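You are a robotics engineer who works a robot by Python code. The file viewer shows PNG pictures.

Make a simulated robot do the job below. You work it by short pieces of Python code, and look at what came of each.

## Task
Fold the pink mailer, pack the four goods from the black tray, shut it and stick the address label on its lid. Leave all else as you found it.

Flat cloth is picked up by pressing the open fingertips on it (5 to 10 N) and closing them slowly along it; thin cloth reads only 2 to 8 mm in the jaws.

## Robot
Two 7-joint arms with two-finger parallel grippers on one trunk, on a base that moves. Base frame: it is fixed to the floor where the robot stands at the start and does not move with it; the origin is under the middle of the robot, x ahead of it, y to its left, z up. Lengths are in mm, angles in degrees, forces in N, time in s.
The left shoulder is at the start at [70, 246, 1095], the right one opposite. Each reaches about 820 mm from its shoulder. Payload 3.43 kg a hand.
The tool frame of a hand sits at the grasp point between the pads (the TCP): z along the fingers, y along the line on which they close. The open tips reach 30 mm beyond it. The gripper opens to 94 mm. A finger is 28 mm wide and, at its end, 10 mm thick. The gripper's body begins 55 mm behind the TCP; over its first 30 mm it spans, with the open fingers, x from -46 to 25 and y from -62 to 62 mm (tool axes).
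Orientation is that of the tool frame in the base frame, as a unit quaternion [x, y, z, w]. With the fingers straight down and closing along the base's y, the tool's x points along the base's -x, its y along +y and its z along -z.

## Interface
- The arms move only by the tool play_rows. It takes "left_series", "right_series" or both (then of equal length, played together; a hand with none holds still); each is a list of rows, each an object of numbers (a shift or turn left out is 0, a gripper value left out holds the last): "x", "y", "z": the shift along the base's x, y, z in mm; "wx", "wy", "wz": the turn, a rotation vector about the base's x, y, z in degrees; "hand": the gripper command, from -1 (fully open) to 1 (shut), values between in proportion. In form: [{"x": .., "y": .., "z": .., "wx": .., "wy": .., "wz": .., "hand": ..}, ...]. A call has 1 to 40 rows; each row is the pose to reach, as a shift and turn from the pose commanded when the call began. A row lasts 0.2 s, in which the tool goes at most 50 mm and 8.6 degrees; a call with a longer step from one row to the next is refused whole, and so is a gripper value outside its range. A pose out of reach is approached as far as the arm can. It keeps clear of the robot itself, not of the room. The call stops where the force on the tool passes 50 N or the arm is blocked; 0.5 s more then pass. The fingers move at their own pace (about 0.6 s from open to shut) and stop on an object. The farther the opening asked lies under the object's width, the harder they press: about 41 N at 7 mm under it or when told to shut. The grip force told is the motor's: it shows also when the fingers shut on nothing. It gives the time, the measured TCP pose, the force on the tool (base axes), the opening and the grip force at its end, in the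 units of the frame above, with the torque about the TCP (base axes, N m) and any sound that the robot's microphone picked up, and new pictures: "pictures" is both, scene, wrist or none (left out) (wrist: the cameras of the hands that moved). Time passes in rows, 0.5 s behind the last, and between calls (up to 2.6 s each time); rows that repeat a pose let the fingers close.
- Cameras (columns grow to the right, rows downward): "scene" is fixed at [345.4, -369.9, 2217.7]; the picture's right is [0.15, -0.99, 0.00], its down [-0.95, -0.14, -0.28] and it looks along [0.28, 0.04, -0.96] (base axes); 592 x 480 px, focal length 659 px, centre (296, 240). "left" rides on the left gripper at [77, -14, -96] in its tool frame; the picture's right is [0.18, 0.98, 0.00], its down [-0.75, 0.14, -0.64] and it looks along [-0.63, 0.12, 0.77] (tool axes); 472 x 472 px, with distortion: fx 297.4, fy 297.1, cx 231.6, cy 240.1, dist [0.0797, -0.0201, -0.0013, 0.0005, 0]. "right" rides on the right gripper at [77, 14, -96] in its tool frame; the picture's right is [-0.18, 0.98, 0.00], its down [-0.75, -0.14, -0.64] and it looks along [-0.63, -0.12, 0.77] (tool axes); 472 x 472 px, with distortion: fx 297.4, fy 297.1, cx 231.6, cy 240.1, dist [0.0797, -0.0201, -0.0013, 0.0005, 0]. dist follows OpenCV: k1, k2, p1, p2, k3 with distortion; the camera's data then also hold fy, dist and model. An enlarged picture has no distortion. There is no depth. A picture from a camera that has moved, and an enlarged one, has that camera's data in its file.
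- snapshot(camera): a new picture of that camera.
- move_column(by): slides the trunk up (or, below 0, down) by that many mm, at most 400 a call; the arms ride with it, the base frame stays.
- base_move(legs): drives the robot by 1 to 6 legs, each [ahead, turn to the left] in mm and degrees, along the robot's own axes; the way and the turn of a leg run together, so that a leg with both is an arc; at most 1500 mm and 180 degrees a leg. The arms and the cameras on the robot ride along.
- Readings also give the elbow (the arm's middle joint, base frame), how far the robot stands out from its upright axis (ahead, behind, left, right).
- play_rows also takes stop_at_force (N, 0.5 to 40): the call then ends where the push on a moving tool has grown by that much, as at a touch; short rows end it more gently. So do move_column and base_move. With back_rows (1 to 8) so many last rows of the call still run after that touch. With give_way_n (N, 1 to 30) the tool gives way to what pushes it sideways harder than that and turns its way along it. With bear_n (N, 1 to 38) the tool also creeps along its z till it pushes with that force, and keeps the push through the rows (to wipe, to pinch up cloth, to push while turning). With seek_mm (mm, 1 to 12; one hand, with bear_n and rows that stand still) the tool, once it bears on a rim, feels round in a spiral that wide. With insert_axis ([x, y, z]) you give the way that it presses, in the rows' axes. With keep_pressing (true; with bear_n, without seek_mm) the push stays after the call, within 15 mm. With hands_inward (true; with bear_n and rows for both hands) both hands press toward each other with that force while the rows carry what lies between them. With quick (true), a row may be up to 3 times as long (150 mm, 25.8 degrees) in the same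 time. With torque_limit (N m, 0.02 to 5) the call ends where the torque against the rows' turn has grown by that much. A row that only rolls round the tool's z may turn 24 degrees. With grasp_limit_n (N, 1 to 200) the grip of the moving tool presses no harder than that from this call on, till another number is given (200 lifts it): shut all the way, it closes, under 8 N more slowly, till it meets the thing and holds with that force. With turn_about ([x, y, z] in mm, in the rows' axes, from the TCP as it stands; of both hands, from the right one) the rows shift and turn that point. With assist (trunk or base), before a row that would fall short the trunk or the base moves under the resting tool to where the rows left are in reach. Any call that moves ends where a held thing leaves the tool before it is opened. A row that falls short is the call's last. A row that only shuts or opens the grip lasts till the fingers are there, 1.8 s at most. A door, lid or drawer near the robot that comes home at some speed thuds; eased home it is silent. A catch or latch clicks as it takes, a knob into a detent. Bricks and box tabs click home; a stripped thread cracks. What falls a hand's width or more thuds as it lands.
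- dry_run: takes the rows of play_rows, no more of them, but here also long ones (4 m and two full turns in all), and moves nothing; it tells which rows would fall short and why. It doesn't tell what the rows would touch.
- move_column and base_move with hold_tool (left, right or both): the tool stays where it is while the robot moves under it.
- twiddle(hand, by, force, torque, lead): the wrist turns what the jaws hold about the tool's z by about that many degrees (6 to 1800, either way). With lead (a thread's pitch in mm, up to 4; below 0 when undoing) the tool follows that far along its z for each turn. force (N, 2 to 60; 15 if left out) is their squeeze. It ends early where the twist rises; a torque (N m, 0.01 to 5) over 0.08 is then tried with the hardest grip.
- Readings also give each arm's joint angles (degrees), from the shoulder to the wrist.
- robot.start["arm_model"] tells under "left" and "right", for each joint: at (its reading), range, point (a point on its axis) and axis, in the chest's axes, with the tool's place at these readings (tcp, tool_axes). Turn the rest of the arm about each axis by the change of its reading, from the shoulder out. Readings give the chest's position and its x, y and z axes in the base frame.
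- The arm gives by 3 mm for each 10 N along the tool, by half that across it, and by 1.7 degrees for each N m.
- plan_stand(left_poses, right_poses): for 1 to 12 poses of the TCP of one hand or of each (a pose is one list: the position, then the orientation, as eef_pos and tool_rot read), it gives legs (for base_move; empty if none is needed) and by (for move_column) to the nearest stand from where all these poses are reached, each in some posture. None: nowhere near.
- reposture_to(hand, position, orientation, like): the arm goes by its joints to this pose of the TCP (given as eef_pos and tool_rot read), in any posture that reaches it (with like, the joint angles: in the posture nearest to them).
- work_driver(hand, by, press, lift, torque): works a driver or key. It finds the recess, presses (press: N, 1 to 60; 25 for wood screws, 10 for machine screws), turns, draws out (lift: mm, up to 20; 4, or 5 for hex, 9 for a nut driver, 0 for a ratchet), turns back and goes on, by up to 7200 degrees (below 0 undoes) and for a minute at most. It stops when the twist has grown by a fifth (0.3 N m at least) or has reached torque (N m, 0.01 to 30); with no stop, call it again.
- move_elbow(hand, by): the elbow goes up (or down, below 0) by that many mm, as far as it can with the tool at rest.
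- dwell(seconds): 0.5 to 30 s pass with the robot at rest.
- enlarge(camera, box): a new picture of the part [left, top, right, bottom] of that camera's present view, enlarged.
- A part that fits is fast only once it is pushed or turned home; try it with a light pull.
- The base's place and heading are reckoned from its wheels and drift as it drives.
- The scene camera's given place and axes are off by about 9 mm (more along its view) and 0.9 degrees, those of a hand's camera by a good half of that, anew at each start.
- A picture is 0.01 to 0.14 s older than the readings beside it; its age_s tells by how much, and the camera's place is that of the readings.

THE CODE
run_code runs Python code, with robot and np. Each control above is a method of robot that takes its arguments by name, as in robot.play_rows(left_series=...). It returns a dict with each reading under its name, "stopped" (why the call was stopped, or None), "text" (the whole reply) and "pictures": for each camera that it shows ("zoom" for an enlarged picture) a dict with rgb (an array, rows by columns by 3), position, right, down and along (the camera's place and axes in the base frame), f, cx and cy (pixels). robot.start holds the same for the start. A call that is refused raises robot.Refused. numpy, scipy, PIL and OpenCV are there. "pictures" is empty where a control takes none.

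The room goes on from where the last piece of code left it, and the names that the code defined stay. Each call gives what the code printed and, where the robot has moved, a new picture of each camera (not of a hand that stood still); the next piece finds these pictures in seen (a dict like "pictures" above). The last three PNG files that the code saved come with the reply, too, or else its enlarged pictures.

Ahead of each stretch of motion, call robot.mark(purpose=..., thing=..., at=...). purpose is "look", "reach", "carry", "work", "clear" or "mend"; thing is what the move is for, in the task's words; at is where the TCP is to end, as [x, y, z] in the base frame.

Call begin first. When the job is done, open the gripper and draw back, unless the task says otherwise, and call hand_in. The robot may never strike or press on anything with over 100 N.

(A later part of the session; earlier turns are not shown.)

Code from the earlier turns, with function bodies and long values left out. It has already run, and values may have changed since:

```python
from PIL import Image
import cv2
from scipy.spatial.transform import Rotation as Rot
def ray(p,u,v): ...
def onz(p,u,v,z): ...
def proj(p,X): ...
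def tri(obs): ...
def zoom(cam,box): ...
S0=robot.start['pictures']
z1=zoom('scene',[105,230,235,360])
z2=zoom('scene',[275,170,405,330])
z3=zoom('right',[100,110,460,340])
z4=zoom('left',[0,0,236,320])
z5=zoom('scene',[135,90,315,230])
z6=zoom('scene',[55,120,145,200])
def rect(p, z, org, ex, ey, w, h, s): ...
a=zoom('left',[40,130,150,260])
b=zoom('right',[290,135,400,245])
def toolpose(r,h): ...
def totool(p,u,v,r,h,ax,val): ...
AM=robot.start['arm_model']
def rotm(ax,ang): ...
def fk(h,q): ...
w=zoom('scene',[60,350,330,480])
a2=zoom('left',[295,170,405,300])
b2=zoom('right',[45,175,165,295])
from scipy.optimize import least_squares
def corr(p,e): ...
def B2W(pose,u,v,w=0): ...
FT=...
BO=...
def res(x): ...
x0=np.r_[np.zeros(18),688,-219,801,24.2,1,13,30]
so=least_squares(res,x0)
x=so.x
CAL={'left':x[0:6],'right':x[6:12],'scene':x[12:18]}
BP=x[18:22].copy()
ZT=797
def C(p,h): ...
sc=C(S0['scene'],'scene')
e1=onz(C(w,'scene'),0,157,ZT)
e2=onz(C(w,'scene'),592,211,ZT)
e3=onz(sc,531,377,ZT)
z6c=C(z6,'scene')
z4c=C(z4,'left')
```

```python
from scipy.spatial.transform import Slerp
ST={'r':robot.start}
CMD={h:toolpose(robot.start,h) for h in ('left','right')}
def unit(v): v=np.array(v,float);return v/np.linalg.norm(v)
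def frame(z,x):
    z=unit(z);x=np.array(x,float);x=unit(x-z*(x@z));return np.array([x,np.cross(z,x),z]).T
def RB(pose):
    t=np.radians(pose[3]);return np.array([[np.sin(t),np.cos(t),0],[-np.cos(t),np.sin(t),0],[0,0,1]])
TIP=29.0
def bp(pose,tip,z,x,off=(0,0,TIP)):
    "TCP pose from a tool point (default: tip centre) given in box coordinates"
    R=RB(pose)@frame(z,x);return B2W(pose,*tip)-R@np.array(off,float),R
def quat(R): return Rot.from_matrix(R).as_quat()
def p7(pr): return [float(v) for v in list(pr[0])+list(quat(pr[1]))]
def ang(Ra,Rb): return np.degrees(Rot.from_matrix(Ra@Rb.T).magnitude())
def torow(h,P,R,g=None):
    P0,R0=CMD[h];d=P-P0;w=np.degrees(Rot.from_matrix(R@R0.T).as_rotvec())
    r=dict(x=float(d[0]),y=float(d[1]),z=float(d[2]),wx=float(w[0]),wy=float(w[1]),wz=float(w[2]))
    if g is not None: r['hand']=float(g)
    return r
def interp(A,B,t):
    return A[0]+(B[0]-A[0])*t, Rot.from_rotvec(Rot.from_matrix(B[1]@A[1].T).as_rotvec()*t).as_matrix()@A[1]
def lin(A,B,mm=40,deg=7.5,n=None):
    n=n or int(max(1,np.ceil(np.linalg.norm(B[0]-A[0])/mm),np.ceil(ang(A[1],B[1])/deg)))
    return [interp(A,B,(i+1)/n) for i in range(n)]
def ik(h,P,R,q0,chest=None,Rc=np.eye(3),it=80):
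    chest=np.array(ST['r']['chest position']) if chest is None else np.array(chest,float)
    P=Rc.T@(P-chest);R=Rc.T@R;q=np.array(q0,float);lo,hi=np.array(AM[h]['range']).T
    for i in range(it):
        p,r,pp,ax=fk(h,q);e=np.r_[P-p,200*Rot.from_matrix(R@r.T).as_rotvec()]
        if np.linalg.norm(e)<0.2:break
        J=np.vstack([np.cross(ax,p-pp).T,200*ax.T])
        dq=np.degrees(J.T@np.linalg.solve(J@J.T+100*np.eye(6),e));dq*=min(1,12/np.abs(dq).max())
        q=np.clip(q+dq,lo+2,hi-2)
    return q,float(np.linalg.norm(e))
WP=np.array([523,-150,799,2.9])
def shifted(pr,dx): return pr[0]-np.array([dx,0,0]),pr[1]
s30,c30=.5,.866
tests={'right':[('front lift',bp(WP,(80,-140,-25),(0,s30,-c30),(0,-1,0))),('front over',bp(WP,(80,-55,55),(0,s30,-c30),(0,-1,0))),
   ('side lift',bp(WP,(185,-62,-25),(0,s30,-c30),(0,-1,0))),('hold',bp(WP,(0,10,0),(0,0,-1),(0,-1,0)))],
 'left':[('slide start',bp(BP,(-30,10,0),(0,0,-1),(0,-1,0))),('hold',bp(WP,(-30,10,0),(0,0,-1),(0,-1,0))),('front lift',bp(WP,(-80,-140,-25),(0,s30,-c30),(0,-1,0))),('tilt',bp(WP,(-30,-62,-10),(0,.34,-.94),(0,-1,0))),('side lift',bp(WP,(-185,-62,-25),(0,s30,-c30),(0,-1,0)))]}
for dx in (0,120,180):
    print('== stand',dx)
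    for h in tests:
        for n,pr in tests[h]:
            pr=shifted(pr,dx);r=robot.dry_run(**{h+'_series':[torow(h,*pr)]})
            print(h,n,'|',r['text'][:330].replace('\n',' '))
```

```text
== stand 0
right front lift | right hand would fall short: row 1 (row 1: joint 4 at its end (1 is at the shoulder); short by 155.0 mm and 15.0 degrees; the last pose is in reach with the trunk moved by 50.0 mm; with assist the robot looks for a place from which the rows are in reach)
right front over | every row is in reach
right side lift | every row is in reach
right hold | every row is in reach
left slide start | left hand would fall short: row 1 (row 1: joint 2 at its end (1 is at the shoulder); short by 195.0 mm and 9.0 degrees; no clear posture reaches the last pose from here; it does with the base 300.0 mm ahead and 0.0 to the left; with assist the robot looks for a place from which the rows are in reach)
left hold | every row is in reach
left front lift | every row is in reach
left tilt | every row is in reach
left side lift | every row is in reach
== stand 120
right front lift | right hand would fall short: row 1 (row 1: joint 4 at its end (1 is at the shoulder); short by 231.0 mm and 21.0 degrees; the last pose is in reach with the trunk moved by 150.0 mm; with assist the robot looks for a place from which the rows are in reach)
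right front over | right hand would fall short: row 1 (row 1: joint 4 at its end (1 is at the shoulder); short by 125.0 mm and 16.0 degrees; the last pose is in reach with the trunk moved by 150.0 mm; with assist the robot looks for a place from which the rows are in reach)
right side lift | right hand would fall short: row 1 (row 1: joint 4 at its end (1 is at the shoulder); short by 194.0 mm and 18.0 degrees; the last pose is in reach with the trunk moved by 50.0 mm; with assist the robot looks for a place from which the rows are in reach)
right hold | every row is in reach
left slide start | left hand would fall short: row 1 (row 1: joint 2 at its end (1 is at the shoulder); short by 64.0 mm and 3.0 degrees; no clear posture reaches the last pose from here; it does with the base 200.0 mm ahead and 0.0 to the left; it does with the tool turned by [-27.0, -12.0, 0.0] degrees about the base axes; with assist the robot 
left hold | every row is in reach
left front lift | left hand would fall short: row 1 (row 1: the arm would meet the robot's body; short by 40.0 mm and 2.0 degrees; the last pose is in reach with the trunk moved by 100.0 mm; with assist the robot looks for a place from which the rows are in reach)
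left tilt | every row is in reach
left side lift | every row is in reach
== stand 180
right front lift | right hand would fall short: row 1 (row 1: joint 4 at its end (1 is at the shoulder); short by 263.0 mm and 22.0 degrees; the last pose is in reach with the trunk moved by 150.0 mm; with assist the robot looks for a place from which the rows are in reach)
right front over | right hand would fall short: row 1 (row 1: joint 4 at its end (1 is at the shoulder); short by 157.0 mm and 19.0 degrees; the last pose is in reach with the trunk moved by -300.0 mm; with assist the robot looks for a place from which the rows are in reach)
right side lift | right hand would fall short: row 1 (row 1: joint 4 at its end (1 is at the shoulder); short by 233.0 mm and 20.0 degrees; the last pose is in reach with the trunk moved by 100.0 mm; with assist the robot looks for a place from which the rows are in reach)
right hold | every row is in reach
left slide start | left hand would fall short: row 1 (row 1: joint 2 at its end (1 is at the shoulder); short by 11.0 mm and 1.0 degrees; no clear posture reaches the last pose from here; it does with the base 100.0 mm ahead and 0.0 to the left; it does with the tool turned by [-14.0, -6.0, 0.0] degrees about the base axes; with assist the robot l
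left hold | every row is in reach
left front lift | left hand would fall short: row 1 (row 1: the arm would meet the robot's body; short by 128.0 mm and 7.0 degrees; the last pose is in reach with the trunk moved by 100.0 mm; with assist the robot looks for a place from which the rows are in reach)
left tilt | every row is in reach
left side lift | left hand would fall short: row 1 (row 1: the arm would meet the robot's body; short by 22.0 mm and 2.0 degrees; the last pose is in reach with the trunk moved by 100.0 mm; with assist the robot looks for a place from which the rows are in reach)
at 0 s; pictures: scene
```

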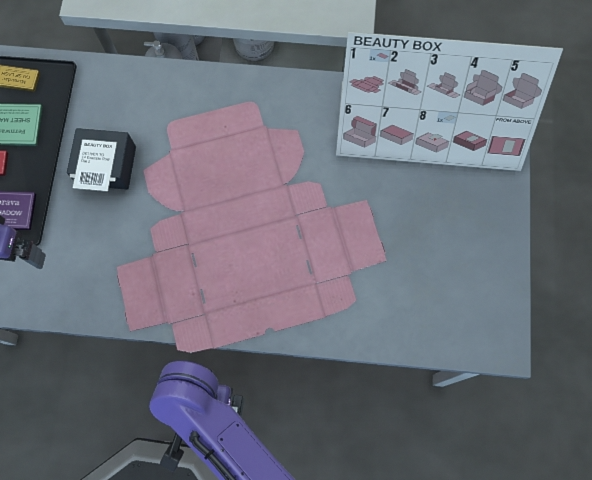

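```python
LOG=[]
def path(poses,mm=42,deg=7.5,blend=25,ease=True):
    "flowing path through poses (first = start): corners rounded, sampled into rows"
    dense=[poses[0]]
    for A,B in zip(poses[:-1],poses[1:]): dense+=lin(A,B,2,0.5)
    P=np.array([d[0] for d in dense]);Q=np.array([quat(d[1]) for d in dense])
    for i in range(1,len(Q)):
        if Q[i]@Q[i-1]<0:Q[i]*=-1
    k=int(blend/2);n=len(P)
    if k>0 and len(poses)>2:
        P2=P.copy();Q2=Q.copy()
        for i in range(n):
            j=min(k,i,n-1-i);P2[i]=P[i-j:i+j+1].mean(0);Q2[i]=Q[i-j:i+j+1].mean(0)
        P,Q=P2,Q2/np.linalg.norm(Q2,axis=1)[:,None]
    Rr=Rot.from_quat(Q)
    ds=np.maximum(np.linalg.norm(np.diff(P,axis=0),axis=1)/mm,np.degrees((Rr[1:]*Rr[:-1].inv()).magnitude())/deg)+1e-9
    s=np.r_[0,np.cumsum(ds)];L=s[-1]
    N=int(np.ceil(L+(1.0 if ease and L>1 else 0)));N=max(N,1)
    wts=np.ones(N)
    if ease and N>2:wts[0]=.55;wts[-1]=.45
    t=np.cumsum(wts)/wts.sum()*L;t[-1]=L
    sl=Slerp(s,Rr)
    return [(np.array([np.interp(ti,s,P[:,j]) for j in range(3)]),sl(min(ti,L)).as_matrix()) for ti in t]
def stretch(seq,start,n):
    if len(seq)==n:return seq
    full=[start]+list(seq);out=[]
    for i in range(1,n+1):
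        t=i*len(seq)/n;j=min(int(t),len(seq)-1);out.append(interp(full[j],full[j+1],t-j))
    return out
def gcmd(gap): return float(np.clip(1-2*gap/94,-1,1))
def show(r,hs=('left','right')):
    print('t',r.get('clock'),'stopped:',r.get('stopped'))
    for h in hs:
        P,R=toolpose(r,h)
        print(' ',h,'P',P,'err',(P-CMD[h][0]).round(1),round(ang(R,CMD[h][1]),1),'F',r[h+'_force'],'M',r[h+'_moment'],'gap',r[h+'_finger_gap'],r[h+'_finger_force'],'q',r[h+'_joint angles'])
    ex={k:v for k,v in r.items() if k not in robot.start}
    ex.pop('text',None)
    if ex:print('  extra',ex)
def sync(h,r=None,comp=True):
    r=r or ST['r'];P,R=toolpose(r,h)
    if comp:
        f=R.T@np.array(r[h+'_force']);P=P-R@(f*np.array([.15,.15,.3]))
    CMD[h]=(P,R)
def mkrows(left=None,right=None,gl=None,gr=None):
    seqs={h:s for h,s in (('left',left),('right',right)) if s is not None}
    n=max(len(s) for s in seqs.values());kwv={};last={}
    for h,s in seqs.items():
        s=stretch(s,CMD[h],n);g=gl if h=='left' else gr
        gs=g if isinstance(g,(list,np.ndarray)) else [g]*n
        gs=list(gs)+[gs[-1]]*(n-len(gs))
        kwv[h+'_series']=[torow(h,p[0],p[1],gi) for p,gi in zip(s,gs)];last[h]=s[-1]
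    return kwv,last
def dry(left=None,right=None):
    kwv,_=mkrows(left,right);t=robot.dry_run(**kwv)['text'];print('dry:',t[:600]);return 'fall short' not in t
def go(left=None,right=None,gl=None,gr=None,pictures='both',check=True,**kw):
    kwv,last=mkrows(left,right,gl,gr)
    if check:
        t=robot.dry_run(**kwv)['text']
        if 'fall short' in t: raise RuntimeError(t)
    r=robot.play_rows(pictures=pictures,**kwv,**kw);ST['r']=r;LOG.append(r)
    for h in last:
        if r['stopped'] or 'bear_n' in kw or 'give_way_n' in kw: sync(h,r)
        else: CMD[h]=last[h]
    show(r,tuple(last) if len(last)==1 and False else ('left','right'))
    return r
def mark(p,t,at): robot.mark(purpose=p,thing=t,at=[float(round(v,1)) for v in at])
s8,c8=np.sin(np.radians(8)),np.cos(np.radians(8))
Rpre=bp(BP,(30,-5,22),(0,s8,-c8),(0,-1,0))
Rmid=bp(BP,(20,-60,150),(0,s8,-c8),(0,-1,0))
Lwait=bp(WP,(-85,-205,45),(0,s30,-c30),(0,-1,0))
Lmid=(np.array([400,60,1000.]),Lwait[1])
pr=path([CMD['right'],Rmid,Rpre],blend=60);pl=path([CMD['left'],Lmid,Lwait],blend=80)
print(len(pr),len(pl));dry(pl,pr)
mark('reach','pink mailer',Rpre[0])
r=go(pl,pr,gl=[-1,-1,-.5,0,.5,.96])
print(r['text'])
```

```text
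12 12
dry: every row is in reach
t 3.9 stopped: None
  left P [299.4 -76.2 869.3] err [-0.1  0.   0.2] 0.3 F [0.4, 0.7, 0.4] M [0.0, 0.04, -0.02] gap 1.8 0.0 q [134.0, -15.8, 65.5, 121.3, -72.2, -70.7, 156.6]
  right P [ 678.7 -253.   848.8] err [ 0.3 -0.1 -0.7] 0.2 F [0.9, -0.3, 0.5] M [-0.02, -0.01, 0.01] gap 94.0 0.0 q [97.2, 27.0, 61.9, 52.3, -46.4, -79.1, 19.5]
  extra {"left joints allow a turn about the tool's z of": [340.0, 0.0], "right joints allow a turn about the tool's z of": [180.0, -200.0]}
clock: 3.9
left_eef_pos: [299.4, -76.2, 869.3]
left_tool_rot: [-0.026, 0.965, 0.006, 0.261]
left_force: [0.4, 0.7, 0.4]
left_moment: [0.0, 0.04, -0.02]
left_finger_gap: 1.8
left_finger_force: 0.0
left_joint angles: [134.0, -15.8, 65.5, 121.3, -72.2, -70.7, 156.6]
left_elbow: [270.5, 141.6, 1276.9]
right_eef_pos: [678.7, -253.0, 848.8]
right_tool_rot: [-0.205, 0.976, 0.013, 0.068]
right_force: [0.9, -0.3, 0.5]
right_moment: [-0.02, -0.01, 0.01]
right_finger_gap: 94.0
right_finger_force: 0.0
right_joint angles: [97.2, 27.0, 61.9, 52.3, -46.4, -79.1, 19.5]
right_elbow: [341.4, -353.2, 1115.7]
left joints allow a turn about the tool's z of: [340.0, 0.0]
right joints allow a turn about the tool's z of: [180.0, -200.0]
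trunk travel left (down, up): [-675.0, 165.0]
robot x, y, heading: [-0.1, -0.6, -0.0]
stands out: [718.0, 272.0, 314.0, 429.0]
chest position: [-0.9, 0.5, 1094.8]
chest axes: [[1.0, 0.0, 0.0], [0.0, 1.0, -0.0001], [0.0, 0.0001, 1.0]]
at 4 s; pictures: scene, right, left
```

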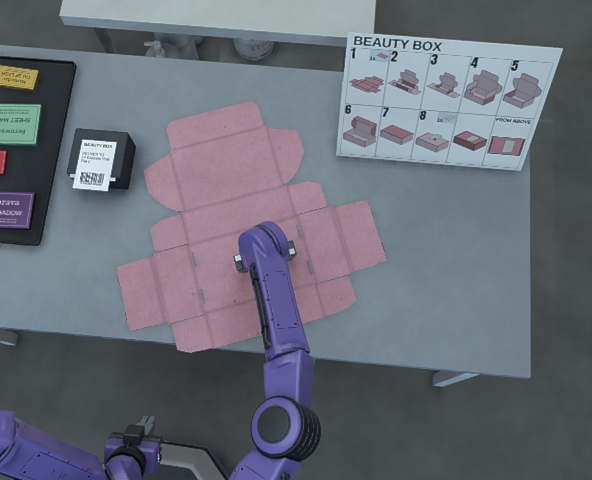

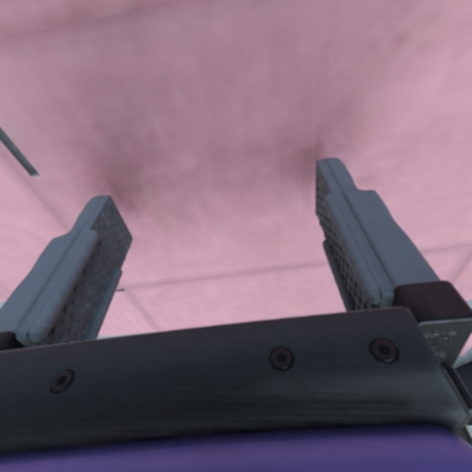

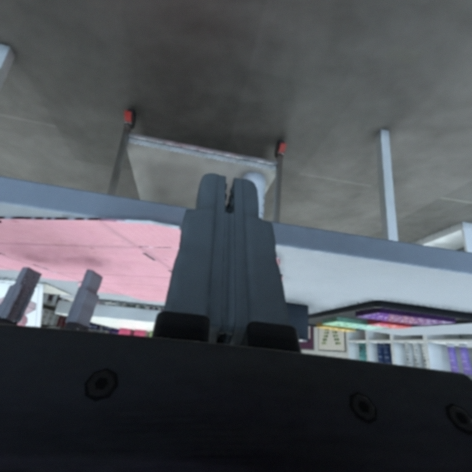

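```python
Rdn=(CMD['right'][0]+[0,0,-30],CMD['right'][1])
mark('reach','pink mailer',Rdn[0]+[0,0,8])
r=go(right=lin(CMD['right'],Rdn,n=8),stop_at_force=5)
P,R=toolpose(r,'right');print(P+R@[14,0,29],r['text'][:200])
```

```text
t 5.8 stopped: stopped in row 7 (right hand): the force on the tool changed by as much as was asked; the commanded pose now lies on the row's line, as far along as the tool got
  left P [299.4 -76.  869.4] err [-0.1  0.2  0.3] 0.2 F [-0.5, 0.3, 0.1] M [0.02, -0.01, 0.01] gap 1.8 0.1 q [134.0, -15.7, 65.5, 121.4, -72.3, -70.7, 156.5]
  right P [ 677.4 -251.7  834.4] err [0.  0.1 0.1] 0.0 F [0.2, 0.4, 0.2] M [-0.02, 0.05, 0.0] gap 94.0 0.1 q [95.8, 26.1, 61.1, 51.2, -46.6, -77.1, 18.5]
  extra {"right joints allow a turn about the tool's z of": [180.0, -190.0], 'stopped in row 7 (right hand)': "the force on the tool changed by as much as was asked; the commanded pose now lies on the row's line, as far along as the tool got"}
[ 668.46376491 -255.72269664  803.72490238] clock: 5.8
left_eef_pos: [299.4, -76.0, 869.4]
left_tool_rot: [-0.025, 0.965, 0.005, 0.26]
left_force: [-0.5, 0.3, 0.1]
left_moment: [0.02, -0.01, 0.01]
left_finger_gap: 1.8
left_finger_force: 0.1
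lef
at 6 s; pictures: scene, right
```

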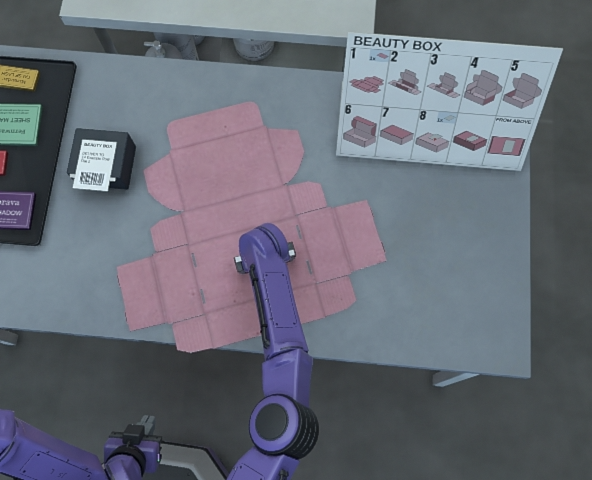

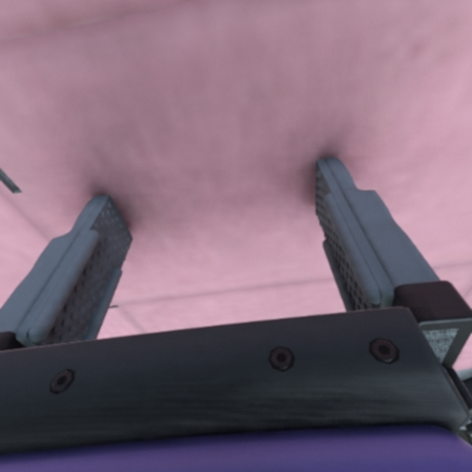

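```python
TIP=30.
P,R=CMD['right'];cpt=P+R@[14,0,30]
BP[2]=cpt[2];WP[2]=cpt[2]
def W2B(pose,X): return RB(pose).T@(np.array(X)-np.array(pose[:3]))
cb=W2B(BP,cpt);print(cb)
seq=[]
ts=[0,0,.03,.08,.16,.26,.37,.48,.59,.70,.80,.89,.96,1,1]
for t in ts:
    pose=BP+(WP-BP)*t;a_=np.radians(8*(1-t))
    seq.append(bp(pose,cb,(0,np.sin(a_),-np.cos(a_)),(0,-1,0),off=(14,0,30)))
mark('carry','pink mailer',seq[-1][0])
r=go(right=seq,bear_n=9,keep_pressing=True)
print(r['text'][-600:])
```

```text
[ 28.64596444 -19.18487544   0.        ]
t 9.1 stopped: None
  left P [299.2 -76.  869.5] err [-0.3  0.2  0.4] 0.2 F [-0.6, -0.2, 0.3] M [0.02, -0.03, 0.0] gap 1.8 0.0 q [134.0, -15.7, 65.4, 121.4, -72.3, -70.7, 156.6]
  right P [ 520.3 -179.5  833.2] err [0.2 0.  2. ] 0.0 F [1.6, 0.3, 6.5] M [-0.3, -0.08, 0.1] gap 94.0 0.0 q [115.9, 32.0, 44.2, 96.4, -49.5, -68.7, 65.4]
  extra {'right_still pressing with': 9, "right joints allow a turn about the tool's z of": [170.0, -250.0]}
20.3, -179.5, 833.2]
right_tool_rot: [-0.024, 1.0, 0.0, 0.0]
right_force: [1.6, 0.3, 6.5]
right_still pressing with: 9
right_moment: [-0.3, -0.08, 0.1]
right_finger_gap: 94.0
right_finger_force: 0.0
right_joint angles: [115.9, 32.0, 44.2, 96.4, -49.5, -68.7, 65.4]
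right_elbow: [308.9, -382.1, 1187.5]
right joints allow a turn about the tool's z of: [170.0, -250.0]
trunk travel left (down, up): [-675.0, 165.0]
robot x, y, heading: [-0.1, -0.6, -0.0]
stands out: [578.0, 272.0, 313.0, 462.0]
chest position: [-1.3, 0.4, 1094.7]
chest axes: [[1.0, 0.0, 0.0004], [0.0, 1.0, 0.0], [-0.0004, 0.0, 1.0]]
at 9 s; pictures: scene, right
```

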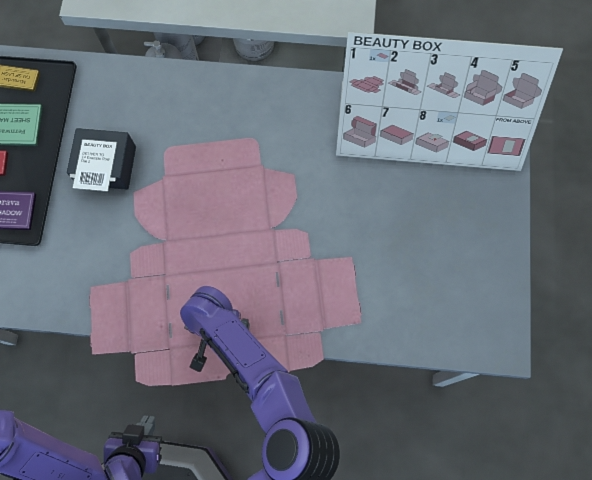

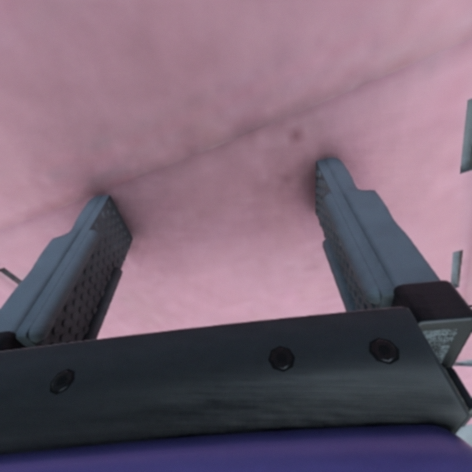

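```python
y1=zoom('scene',[80,230,230,395]);y2=zoom('scene',[230,225,380,390]);y3=zoom('scene',[125,130,305,255])
snapL=robot.snapshot(camera='left')['pictures']['left']
y4=zoom('left',[0,160,200,340])
Image.fromarray(np.vstack([np.hstack([y1['rgb'],y2['rgb']]),np.hstack([y3['rgb'],np.pad(y4['rgb'],((0,8),(0,120),(0,0)))])])).save('m.png')
print(robot.dwell(seconds=0.5)['right_force'] if False else '')
```

```text
at 9 s; pictures: m.png
```

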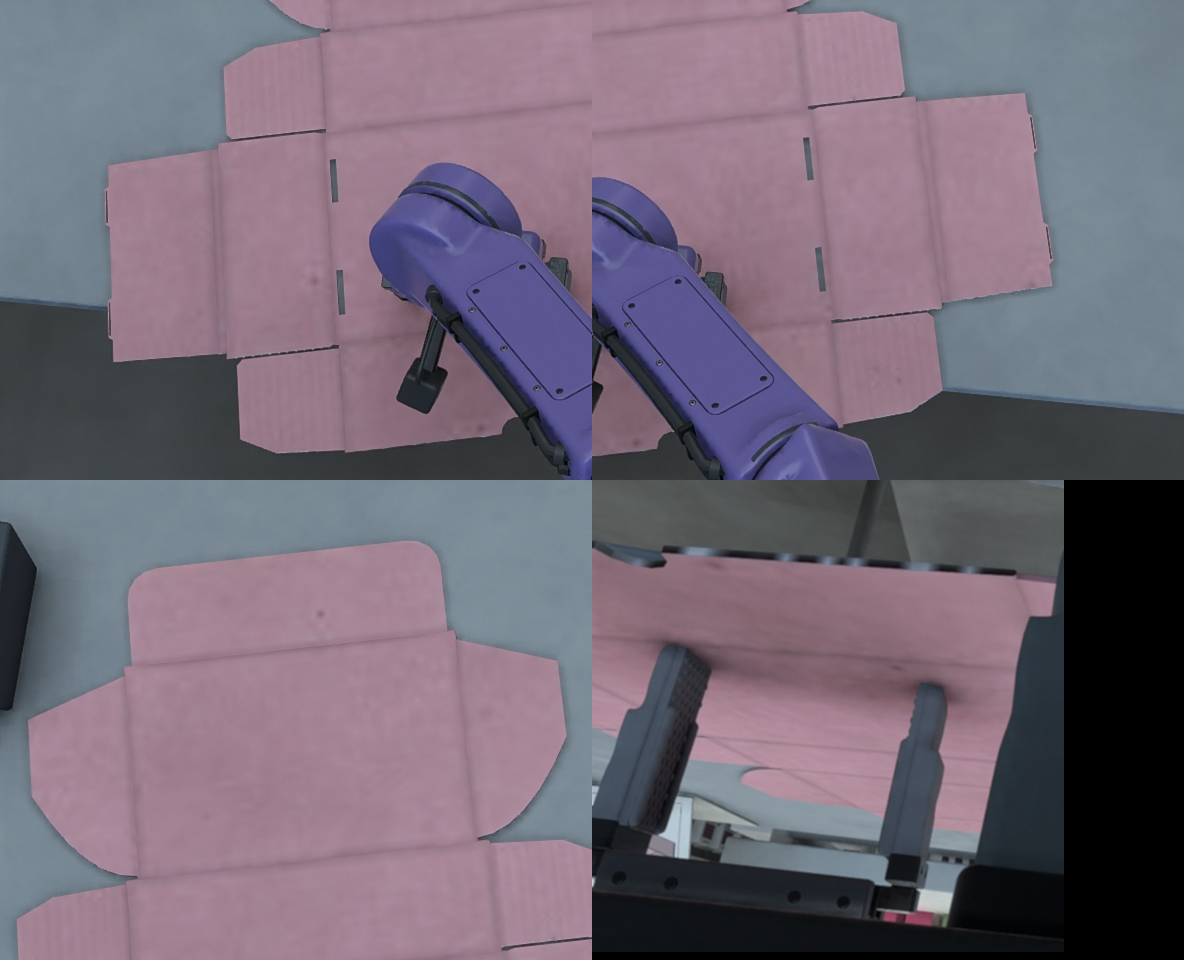

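```python
r1,r2,r3=LOG[0],LOG[1],LOG[2]
p1=r1['pictures']['right'];p2=r2['pictures']['right'];p3=r3['pictures']['right']
y5=zoom('left',[0,190,130,270])
BO2=[('scene',y1,(114,361),(-290,-74.3)),('scene',y1,(109,165),(-290,74.3)),('scene',y2,(461,286),(290,-74.3)),('scene',y2,(432,93),(290,74.3)),
('scene',y3,(125,187),(-116.5,316)),('scene',y3,(455,151),(116.5,316)),('scene',y3,(28,238),(-185.7,284.5)),('scene',y3,(557,180),(185.7,284.5)),
('scene',y1,(340.5,292),(-121,-42.5)),('scene',y1,(334.5,181),(-121,42.5)),('scene',y2,(228,269.5),(121,-42.5)),('scene',y2,(216,159),(121,42.5)),('scene',y1,(345,451),(-124.5,-159)),
('left',y4,(424,94),(-124.5,-159)),('left',y4,(72,72),(-11,-159)),('right',p3,(457,252),(-121,26)),('right',p3,(467,170),(-121,-26))]
BO1=BO+[('right',p1,(35,174),(121,-26)),('right',p2,(17,192),(121,-26))]
def res2(x):
    E={'left':x[0:6],'right':x[6:12],'scene':x[12:18]};pose=x[18:22];s=x[22];tx,tz=x[23:25];r=[]
    pose2=np.array([x[25],x[26],x[20],x[27]])
    for h,p,px,(sx,sy) in FT:
        P,R=toolpose(robot.start,h);r+=list((proj(corr(p,E[h]),P+R@[sx*tx,sy*47,tz])-px)/6)
    for ps,O in ((pose,BO1),(pose2,BO2)):
        for h,p,px,(u,v) in O:
            r+=list((proj(corr(p,E[h]),B2W(ps,u*s,v*s))-px)/(1.2 if h=='scene' else 2))
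    for h in E:
        k=1 if h=='scene' else .55
        r+=list(E[h][:3]/(7*k))+list(E[h][3:]/(.6*k))
    r+=[(tx-13)/1,(tz-29.5)/1,(x[20]+tz-833.0)/0.5]
    return np.array(r)
so=least_squares(res2,np.r_[x[:25],560,-150,11],loss='soft_l1');x=so.x
print(x[:18].reshape(3,6).round(2),x[18:].round(3));print(res2(x)[:100].round(1))
```

```text
[[ 4.64 -3.68 10.91 -0.03 -0.16 -0.22]
 [ 7.02 -3.81  0.56 -0.31  0.21 -0.12]
 [ 7.45  9.71 14.36 -0.26 -0.35  0.57]] [ 672.34  -220.716  802.552   23.607    0.985   13.625   29.02   574.88
 -177.539   14.595]
[ 0.6 -0.1  0.7  0.8 -0.1 -0.6 -0.6 -1.6 -0.7  0.2 -0.3 -1.2  0.3  0.1
  0.5 -0.1  0.1 -0.5 -0.2 -0.3 -0.5 -0.1 -0.9  0.2 -0.9 -0.2 -0.1 -0.4
 -0.3  0.   0.4  0.2  0.5  0.3  0.7  0.4  0.7  0.3 -0.7  0.1  0.4 -0.2
  0.1  0.1 -0.1  0.3 -0.  -0.1 -0.6  0.   0.8  0.7  0.3  0.1 -0.2 -0.4
  0.3  0.2  1.1  0.2 -1.1 -0.4 -0.4  0.   0.2 -0.4  0.2  0.2 -0.2 -0.4
 -1.5 -0.2 -0.1  0.4 -0.2 -0.5 -0.2 -0.5  0.3  0.9  0.3  0.9  0.3  0.1
 -0.4 -0.6  0.4 -0.   0.3 -0.2  0.6  0.8  0.2  0.9 -0.9  0.1  1.1 -0.1
  0.2  0.9]
at 9 s; pictures: 070_zoom.png
```

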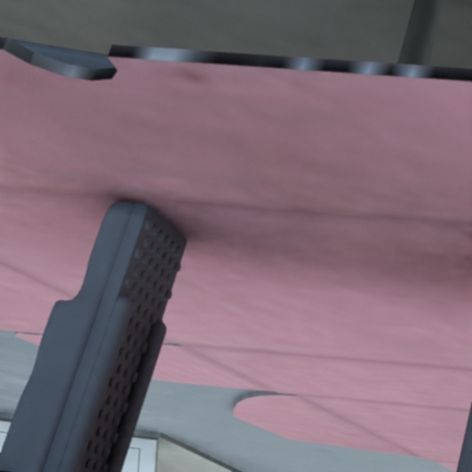

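```python
CAL={'left':x[0:6],'right':x[6:12],'scene':x[12:18]};SC=x[22];TIP=29.5
BX=np.array([x[25],x[26],803.0,x[27]]);ZT=801
HV=80.5*SC;HW=78.5*SC
def rx(deg,ax): return Rot.from_rotvec(np.radians(deg)*unit(ax)).as_matrix()
def bp(pose,tip,z,x,off=(0,0,29.5)):
    R=RB(pose)@frame(z,x);return B2W(pose,*tip)-R@np.array(off,float),R
sync('right')
Rh=bp(BX,(45,0,1.5),(0,0,-1),(0,-1,0));Rh=(Rh[0],rx(-.5,(1,0,0))@Rh[1])
up=lambda pr,d:(pr[0]+np.array([0,0,d]),pr[1])
pr=path([CMD['right'],up(CMD['right'],14),up(Rh,12),Rh],mm=25,blend=12)
dL=unit((0.12,s30,-c30))
def frontK(phi):
    f=np.radians(phi);e=np.array([-np.cos(f),np.sin(f)]);H=np.array([-HV,-2.])
    if phi<=55: k=H+HW*e+(38-17*phi/55)*np.array([s30,-c30])
    else: k=H+(HW-21)*e+np.array([s30,-c30])*21*0+ (np.array([s30,-c30])+np.array([-np.cos(np.radians(55)),np.sin(np.radians(55))]))*21*max(0,1-(phi-55)/15)
    return k
def Lfront(k,u=-75): return bp(BX,(u,k[0],k[1]),dL,(0,-1,0),off=(-14,0,29.5))
L0=Lfront(frontK(0)+[-2,-7]);Lm=Lfront(frontK(0)+[-50,25])
pl=path([CMD['left'],Lm,L0],mm=35,blend=30)
for ph in (0,30,55,70,90,110):print(ph,frontK(ph).round(1),ik('left',*Lfront(frontK(ph)),ST['r']['left_joint angles']))
dry(pl+[Lfront(frontK(p)) for p in range(0,131,10)],None)
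mark('reach','front wall of the pink mailer',L0[0])
r=go(pl,pr)
r=go(right=[CMD['right']]*4,bear_n=12,keep_pressing=True)
```

```text
0 [-137.7  -34.9] (array([106.57644234, -21.        ,  55.87391574,  91.80230706,
       -84.89809663, -74.01106791, 157.81072743]), 0.18711941749101105)
30 [-131.9   11.8] (array([118.16010221, -21.        ,  57.18151089,  94.72988258,
       -76.32401165, -69.27875734, 153.49914487]), 0.18872054165952384)
55 [-113.2   43.2] (array([123.07778771, -18.72092993,  57.79932969,  94.76612174,
       -71.67929238, -67.44963555, 147.82157831]), 0.16080806746484222)
70 [-98.6  51. ] (array([122.77428452, -17.09218776,  57.74339502,  93.66146738,
       -71.24870964, -67.61703688, 145.1111134 ]), 0.0023163212911566718)
90 [-79.3  54.4] (array([121.70755914, -15.57495198,  57.08982586,  91.80401989,
       -71.40005854, -67.29547475, 141.94052424]), 0.005081714515477391)
110 [-60.  51.] (array([119.96922776, -14.66323513,  55.91615239,  89.483298  ,
       -72.18938423, -66.44113793, 139.09632721]), 0.01180275746254567)
dry: every row is in reach
t 10.8 stopped: None
  left P [ 394.4 -145.6  781.2] err [ 0.2 -1.2  1.6] 0.3 F [-1.2, 0.0, -0.9] M [-0.02, -0.01, 0.03] gap 1.8 0.1 q [95.4, -15.5, 62.1, 91.9, -91.1, -86.6, 159.6]
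  right P [ 586.  -221.4  833.5] err [-0.2 -0.3 -0.5] 0.2 F [-0.3, -0.5, 1.4] M [0.06, -0.03, -0.03] gap 93.9 0.1 q [108.6, 31.0, 48.7, 78.0, -44.4, -76.2, 42.4]
  extra {"left joints allow a turn about the tool's z of": [330.0, -10.0], "right joints allow a turn about the tool's z of": [180.0, -230.0]}
t 11.7 stopped: None
  left P [ 394.1 -144.8  781.7] err [-0.1 -0.4  2.1] 0.5 F [-0.7, 0.2, 0.4] M [0.02, 0.01, 0.0] gap 1.8 0.0 q [95.3, -15.5, 62.1, 91.9, -91.2, -86.5, 159.6]
  right P [ 585.9 -221.3  833.1] err [-0.1 -0.2  3.7] 0.0 F [-0.8, -1.5, 12.3] M [0.18, 0.09, 0.04] gap 93.5 0.1 q [108.4, 31.1, 48.7, 77.8, -44.4, -75.8, 42.0]
  extra {'left_mean force': [0.0, -0.11, -0.03], 'right_mean force': [-0.71, -1.33, 8.06], 'right_still pressing with': 12, "right joints allow a turn about the tool's z of": [180.0, -230.0]}
at 12 s; pictures: scene, right, left
```

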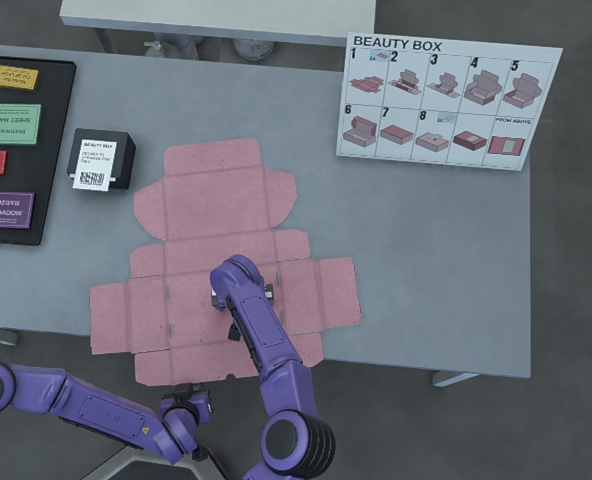

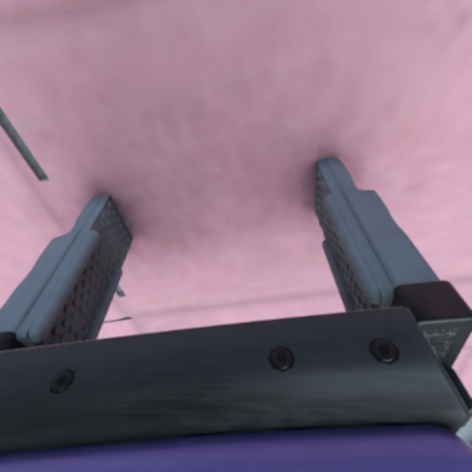

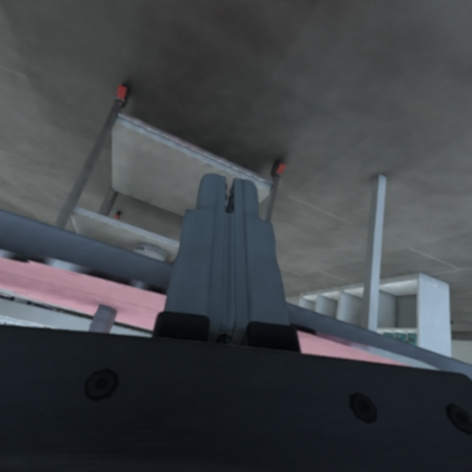

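```python
seq=[Lfront(frontK(p)) for p in list(np.arange(0,108.1,9))+[108,108,108]]
mark('work','front wall of the pink mailer',seq[-1][0])
r=go(left=seq)
```

```text
t 15.0 stopped: None
  left P [ 467.4 -125.6  876.7] err [-2.1 -0.8  3.6] 0.5 F [-4.2, -1.0, 0.8] M [0.03, 0.06, -0.03] gap 1.8 0.0 q [101.9, -5.4, 71.4, 90.4, -83.5, -89.2, 144.7]
  right P [ 588.2 -220.2  833. ] err [2.2 0.9 3.6] 0.5 F [2.1, 1.0, 12.5] M [0.21, 0.07, -0.22] gap 93.9 0.1 q [108.1, 31.0, 49.0, 77.6, -44.7, -75.8, 42.4]
  extra {'left_mean force': [-3.56, -1.12, 0.86], 'right_mean force': [1.98, 0.83, 11.31], 'right_still pressing with': 12, "left joints allow a turn about the tool's z of": [310.0, -30.0]}
at 15 s; pictures: scene, left
```

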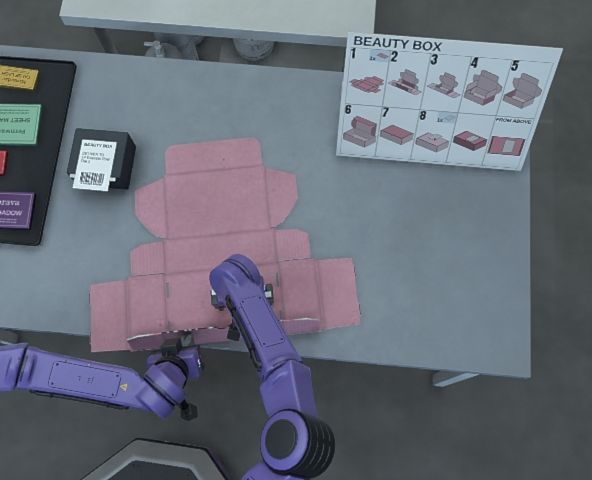

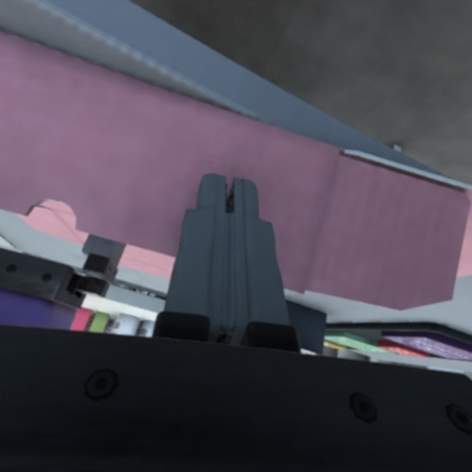

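```python
s_=SC
# flat outlines (unscaled mm); right-hand ones are mirrored for the left
PAN={'base':(None,None,[(-127.5,-80.5),(127.5,-80.5),(127.5,80.5),(-127.5,80.5)]),
 'F':('base',((0,-80.5),(-1,0)),[(-124.5,-80.5),(-124.5,-159),(-11,-159),(0,-148),(11,-159),(124.5,-159),(124.5,-80.5)]),
 'B':('base',((0,80.5),(1,0)),[(-124.5,80.5),(-124.5,159),(124.5,159),(124.5,80.5)]),
 'lid':('B',((0,159),(1,0)),[(-116.5,159),(-116.5,316),(116.5,316),(116.5,159)]),
 'tuck':('lid',((0,316),(1,0)),[(-111.5,316),(-111.5,372),(-106,384),(-95,388),(95,388),(106,384),(111.5,372),(111.5,316)])}
for sd,m in (('R',1),('L',-1)):
    M=lambda L:[(m*u,v) for u,v in L]
    PAN['eF'+sd]=('F',((m*124.5,0),(0,-m)),M([(124.5,-83),(196,-83),(200,-87),(200,-141),(175,-154),(124.5,-157)]))
    PAN['eB'+sd]=('B',((m*124.5,0),(0,-m)),M([(124.5,83),(196,83),(200,87),(200,141),(175,154),(124.5,157)]))
    PAN['w'+sd]=('lid',((m*116.5,0),(0,-m)),M([(116.5,162),(133,166),(150,178),(168,198),(186,227),(186,284.5),(116.5,308)]))
    PAN['o'+sd]=('base',((m*127.5,0),(0,-m)),M([(127.5,-81),(207,-81),(207,81),(127.5,81)]))
    PAN['r'+sd]=('o'+sd,((m*207,0),(0,-m)),M([(207,-77),(213,-77),(213,77),(207,77)]))
    PAN['i'+sd]=('r'+sd,((m*213,0),(0,-m)),M([(213,-77),(290,-74.3),(290,74.3),(213,77)]))
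A={k:0. for k in PAN}
def T(name,A):
    par,h,_=PAN[name]
    if par is None: return np.eye(3),np.zeros(3)
    R0,t0=T(par,A);p=np.array([h[0][0]*SC,h[0][1]*SC,-1.]);R=rx(A[name],(h[1][0],h[1][1],0))
    return R0@R,R0@(p-R@p)+t0
def mpb(name,u,v,A,w=0):
    R,t=T(name,A);return R@np.array([u*SC,v*SC,w])+t
def mp(pose,name,u,v,A,w=0):
    X=mpb(name,u,v,A,w)
    if len(pose)>4:
        piv=np.array([0,pose[5],-2]);X=rx(pose[4],(1,0,0))@(X-piv)+piv
    return B2W(pose[:4],*X)
def overlay(p,h,pose,A,col=(255,255,0),names=None,scale=1):
    im=np.ascontiguousarray(p['rgb']).copy();q=C(p,h)
    if scale!=1: im=cv2.resize(im,None,fx=scale,fy=scale,interpolation=cv2.INTER_CUBIC)
    for n in (names or PAN):
        X=[mp(pose,n,u,v,A) for u,v in PAN[n][2]]
        for a_,b_ in zip(X,X[1:]+X[:1]):
            for t in np.linspace(0,1,max(2,int(np.linalg.norm(a_-b_)/5))):
                Y=a_+(b_-a_)*t;dd=Y-q['position']
                if dd@q['along']<0.55*np.linalg.norm(dd):continue
                uv=(proj(q,Y)+.5)*scale-.5
                if abs(uv).max()<5000: cv2.circle(im,(int(round(uv[0])),int(round(uv[1]))),0 if scale==1 else 1,col,-1)
    return im
def sheet(ims,name='m.png',cols=2):
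    H=max(i.shape[0] for i in ims);W=max(i.shape[1] for i in ims)
    ims=[np.pad(i,((0,H-i.shape[0]),(0,W-i.shape[1]),(0,0))) for i in ims]
    while len(ims)%cols:ims.append(np.zeros_like(ims[0]))
    Image.fromarray(np.vstack([np.hstack(ims[i:i+cols]) for i in range(0,len(ims),cols)])).save(name)
def fit(obs,pose,A,free,fitpose=True):
    "obs: (cam,pic,(px,py),panel,(u,v))"
    def f(x):
        ps=np.array(pose,float);A2=dict(A)
        if fitpose: ps[[0,1,3]]=x[:3]
        for k,v in zip(free,x[3:]):A2[k]=v
        r=[]
        for h,p,px,n,uv in obs:
            q=C(p,h);X=mp(ps,n,*uv,A2);r+=list((proj(q,X)-px)*((X-q['position'])@q['along'])/q['f'])
        return np.array(r+[1e-3*(x[0]-pose[0]),1e-3*(x[1]-pose[1]),1e-3*(x[2]-pose[3])]),ps,A2
    so=least_squares(lambda x:f(x)[0],[pose[0],pose[1],pose[3]]+[A[k] for k in free],loss='soft_l1')
    r,ps,A2=f(so.x);print('pose',ps.round(1),{k:round(A2[k],1) for k in free},'res mm',r[:-3].round(1));return ps,A2
A['F']=104
y1=zoom('scene',[80,235,230,385]);y2=zoom('scene',[230,225,380,375]);pL=seen['left']
sheet([y1['rgb'],y2['rgb'],overlay(pL,'left',BX+[3,1,0,0],A),overlay(y1,'scene',BX+[3,1,0,0],A)])
```

```text
at 15 s; pictures: m.png
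```

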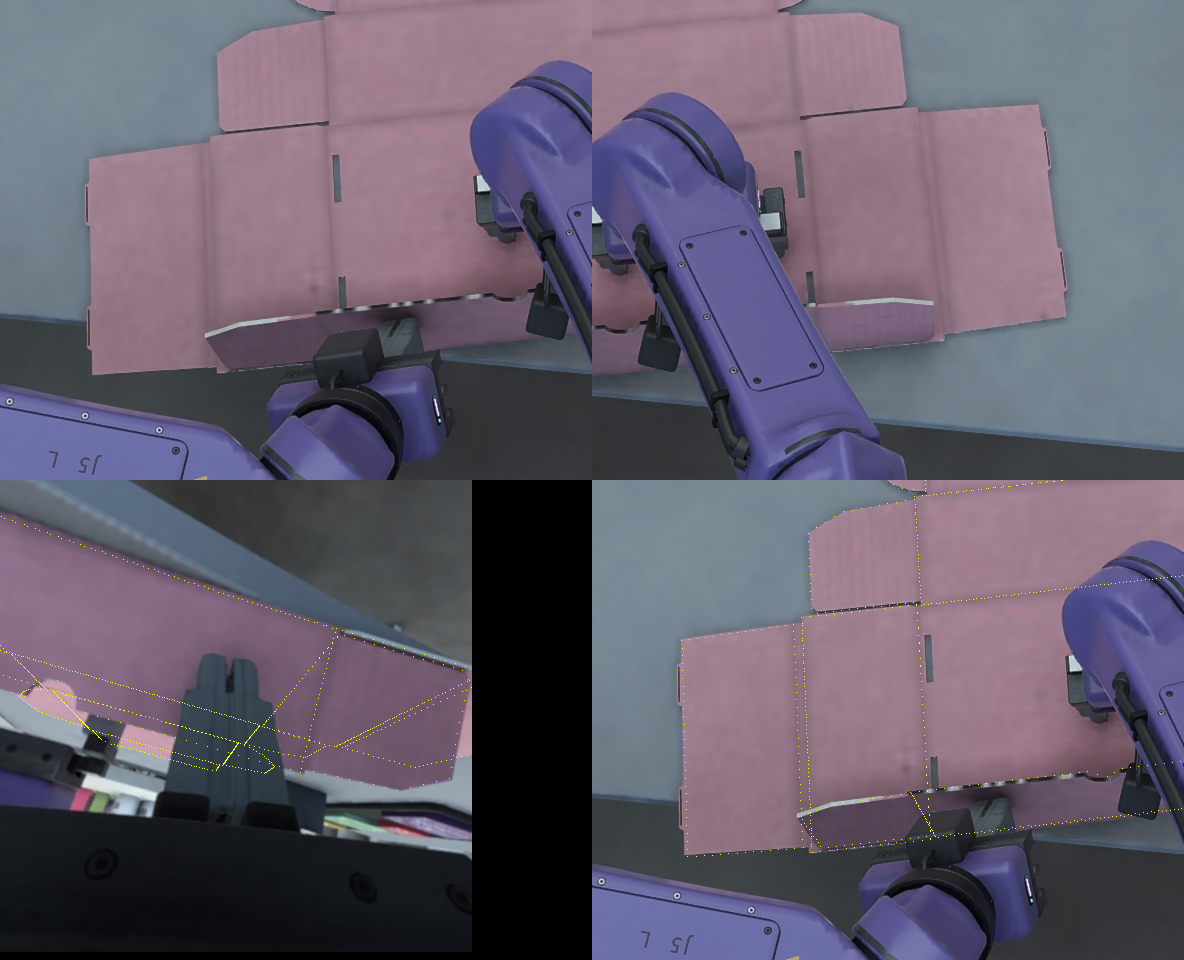

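```python
seq=[Lfront(frontK(p)) for p in (102,92,82,74,70)]
mark('clear','front wall of the pink mailer',seq[-1][0])
r=go(left=seq+[seq[-1]]*1)
y1=zoom('scene',[80,235,230,385]);y2=zoom('scene',[230,225,380,375]);pL=r['pictures']['left']
A['F']=80
sheet([y1['rgb'],y2['rgb'],overlay(pL,'left',BX+[1,0,0,0],A,names=['F','eFL']),overlay(y2,'scene',BX+[1,0,0,0],A)])
```

```text
t 17.1 stopped: None
  left P [ 433.9 -133.7  873.5] err [-0.1  0.4  1.1] 0.5 F [-0.8, 0.2, 0.1] M [0.02, -0.02, 0.01] gap 1.8 0.1 q [103.2, -7.9, 71.1, 93.9, -82.2, -91.0, 150.8]
  right P [ 588.3 -220.2  833. ] err [2.3 0.9 3.6] 0.5 F [1.6, 0.8, 12.7] M [0.15, 0.04, -0.2] gap 93.9 0.0 q [108.1, 31.1, 49.0, 77.6, -44.7, -75.7, 42.4]
  extra {'right_still pressing with': 12, "left joints allow a turn about the tool's z of": [320.0, -20.0]}
at 17 s; pictures: scene, left, m.png
```

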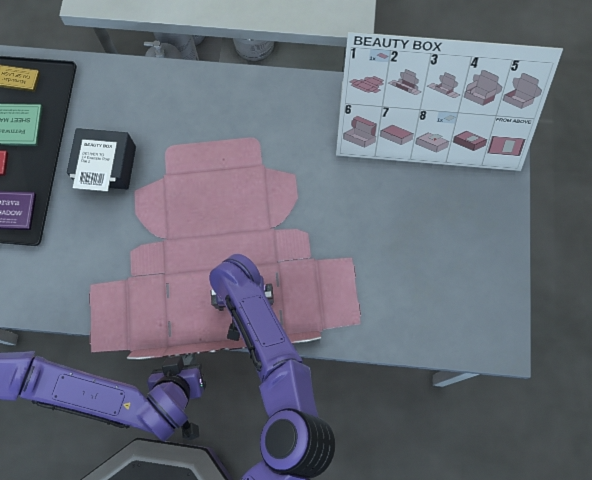

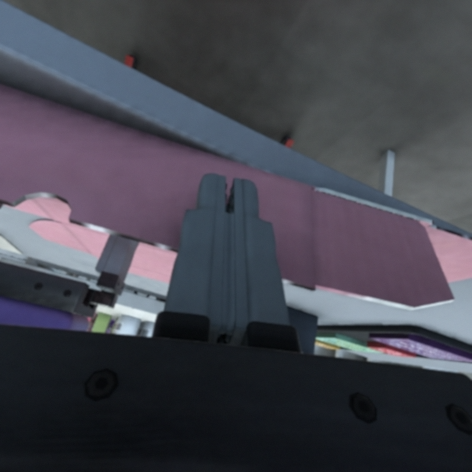

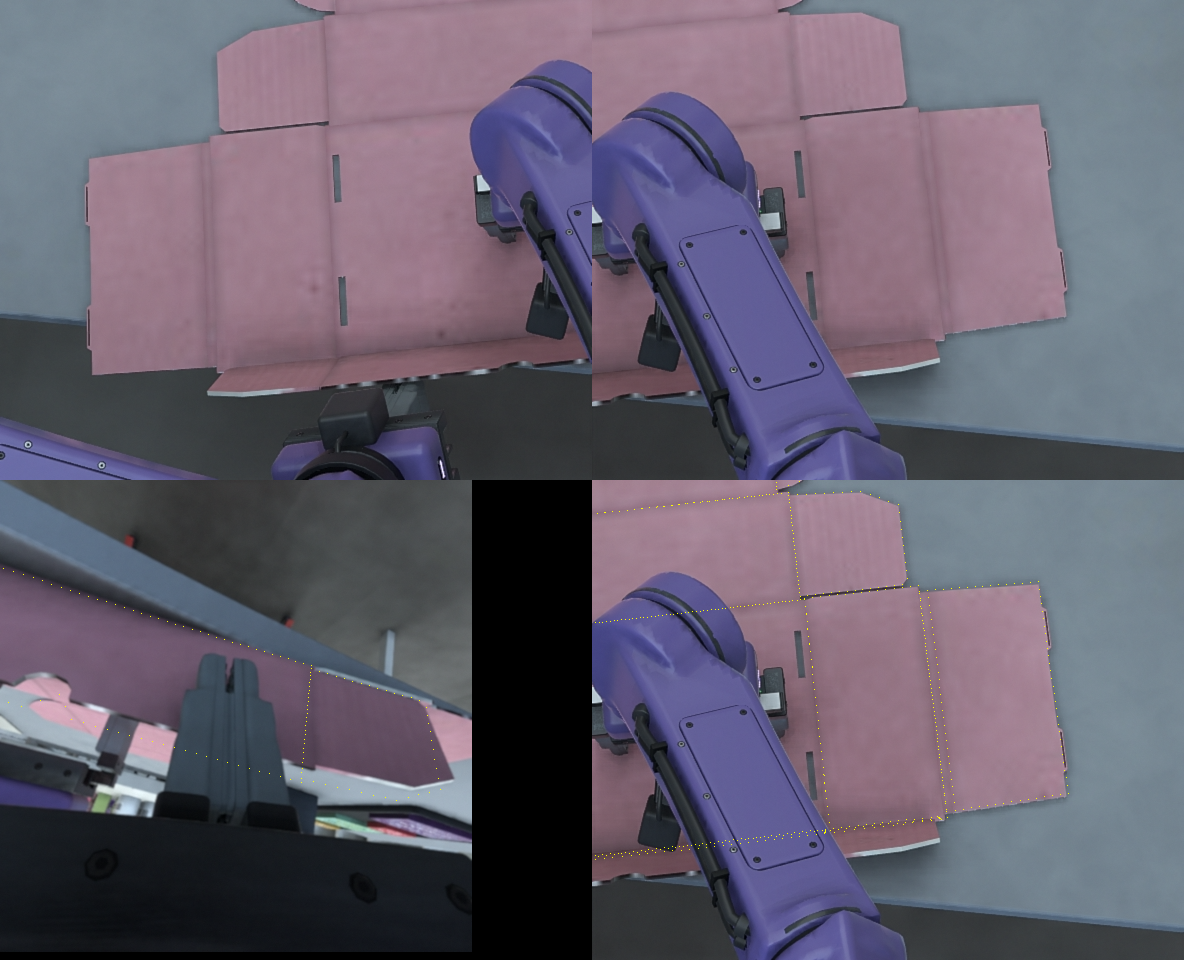

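```python
obs=[('scene',y1,(93,374),'iL',(-290,-74.3)),('scene',y1,(89,159),'iL',(-290,74.3)),('scene',y2,(474,317),'iR',(290,-74.3)),('scene',y2,(446,104),'iR',(290,74.3)),
('scene',y1,(208,390),'eFL',(-200,-141)),('scene',y1,(241,392),'eFL',(-175,-154)),('scene',y2,(347,359),'eFR',(200,-141)),('left',pL,(453,300),'eFL',(-200,-141)),('left',pL,(414,310),'eFL',(-175,-154))]
BX,A=fit(obs,BX,A,['F'])
d=robot.dwell(seconds=1.5);print({k:v for k,v in d.items() if 'force' in k})
P,R=toolpose(r,'left');k=W2B(BX,P+R@[-14,0,29.5]);print(k,np.degrees(np.arctan2(k[2]+1,-(k[1]+HV))))
sheet([zoom('left',[150,130,330,310])['rgb'],zoom('scene',[150,330,220,390])['rgb']])
```

```text
pose [ 576.5 -176.5  803.    14. ] {'F': np.float64(69.6)} res mm [ 0.3 -0.   0.6 -0.9 -0.2 -0.3  0.   0.4 -0.1  0.4  1.  -0.2  0.6 -0.6
  1.4  1.7  0.6  1.3]
{'left_force': [-1.3, -0.4, 0.6], 'left_mean force': [-0.76, -0.31, -0.26], 'left_finger_force': 0.1, 'right_force': [1.9, 1.7, 12.4], 'right_mean force': [1.08, 0.52, 12.97], 'right_finger_force': 0.0}
[ -73.71441472 -101.07622787   52.20237532] 67.76162074992529
at 19 s; pictures: scene, m.png
```

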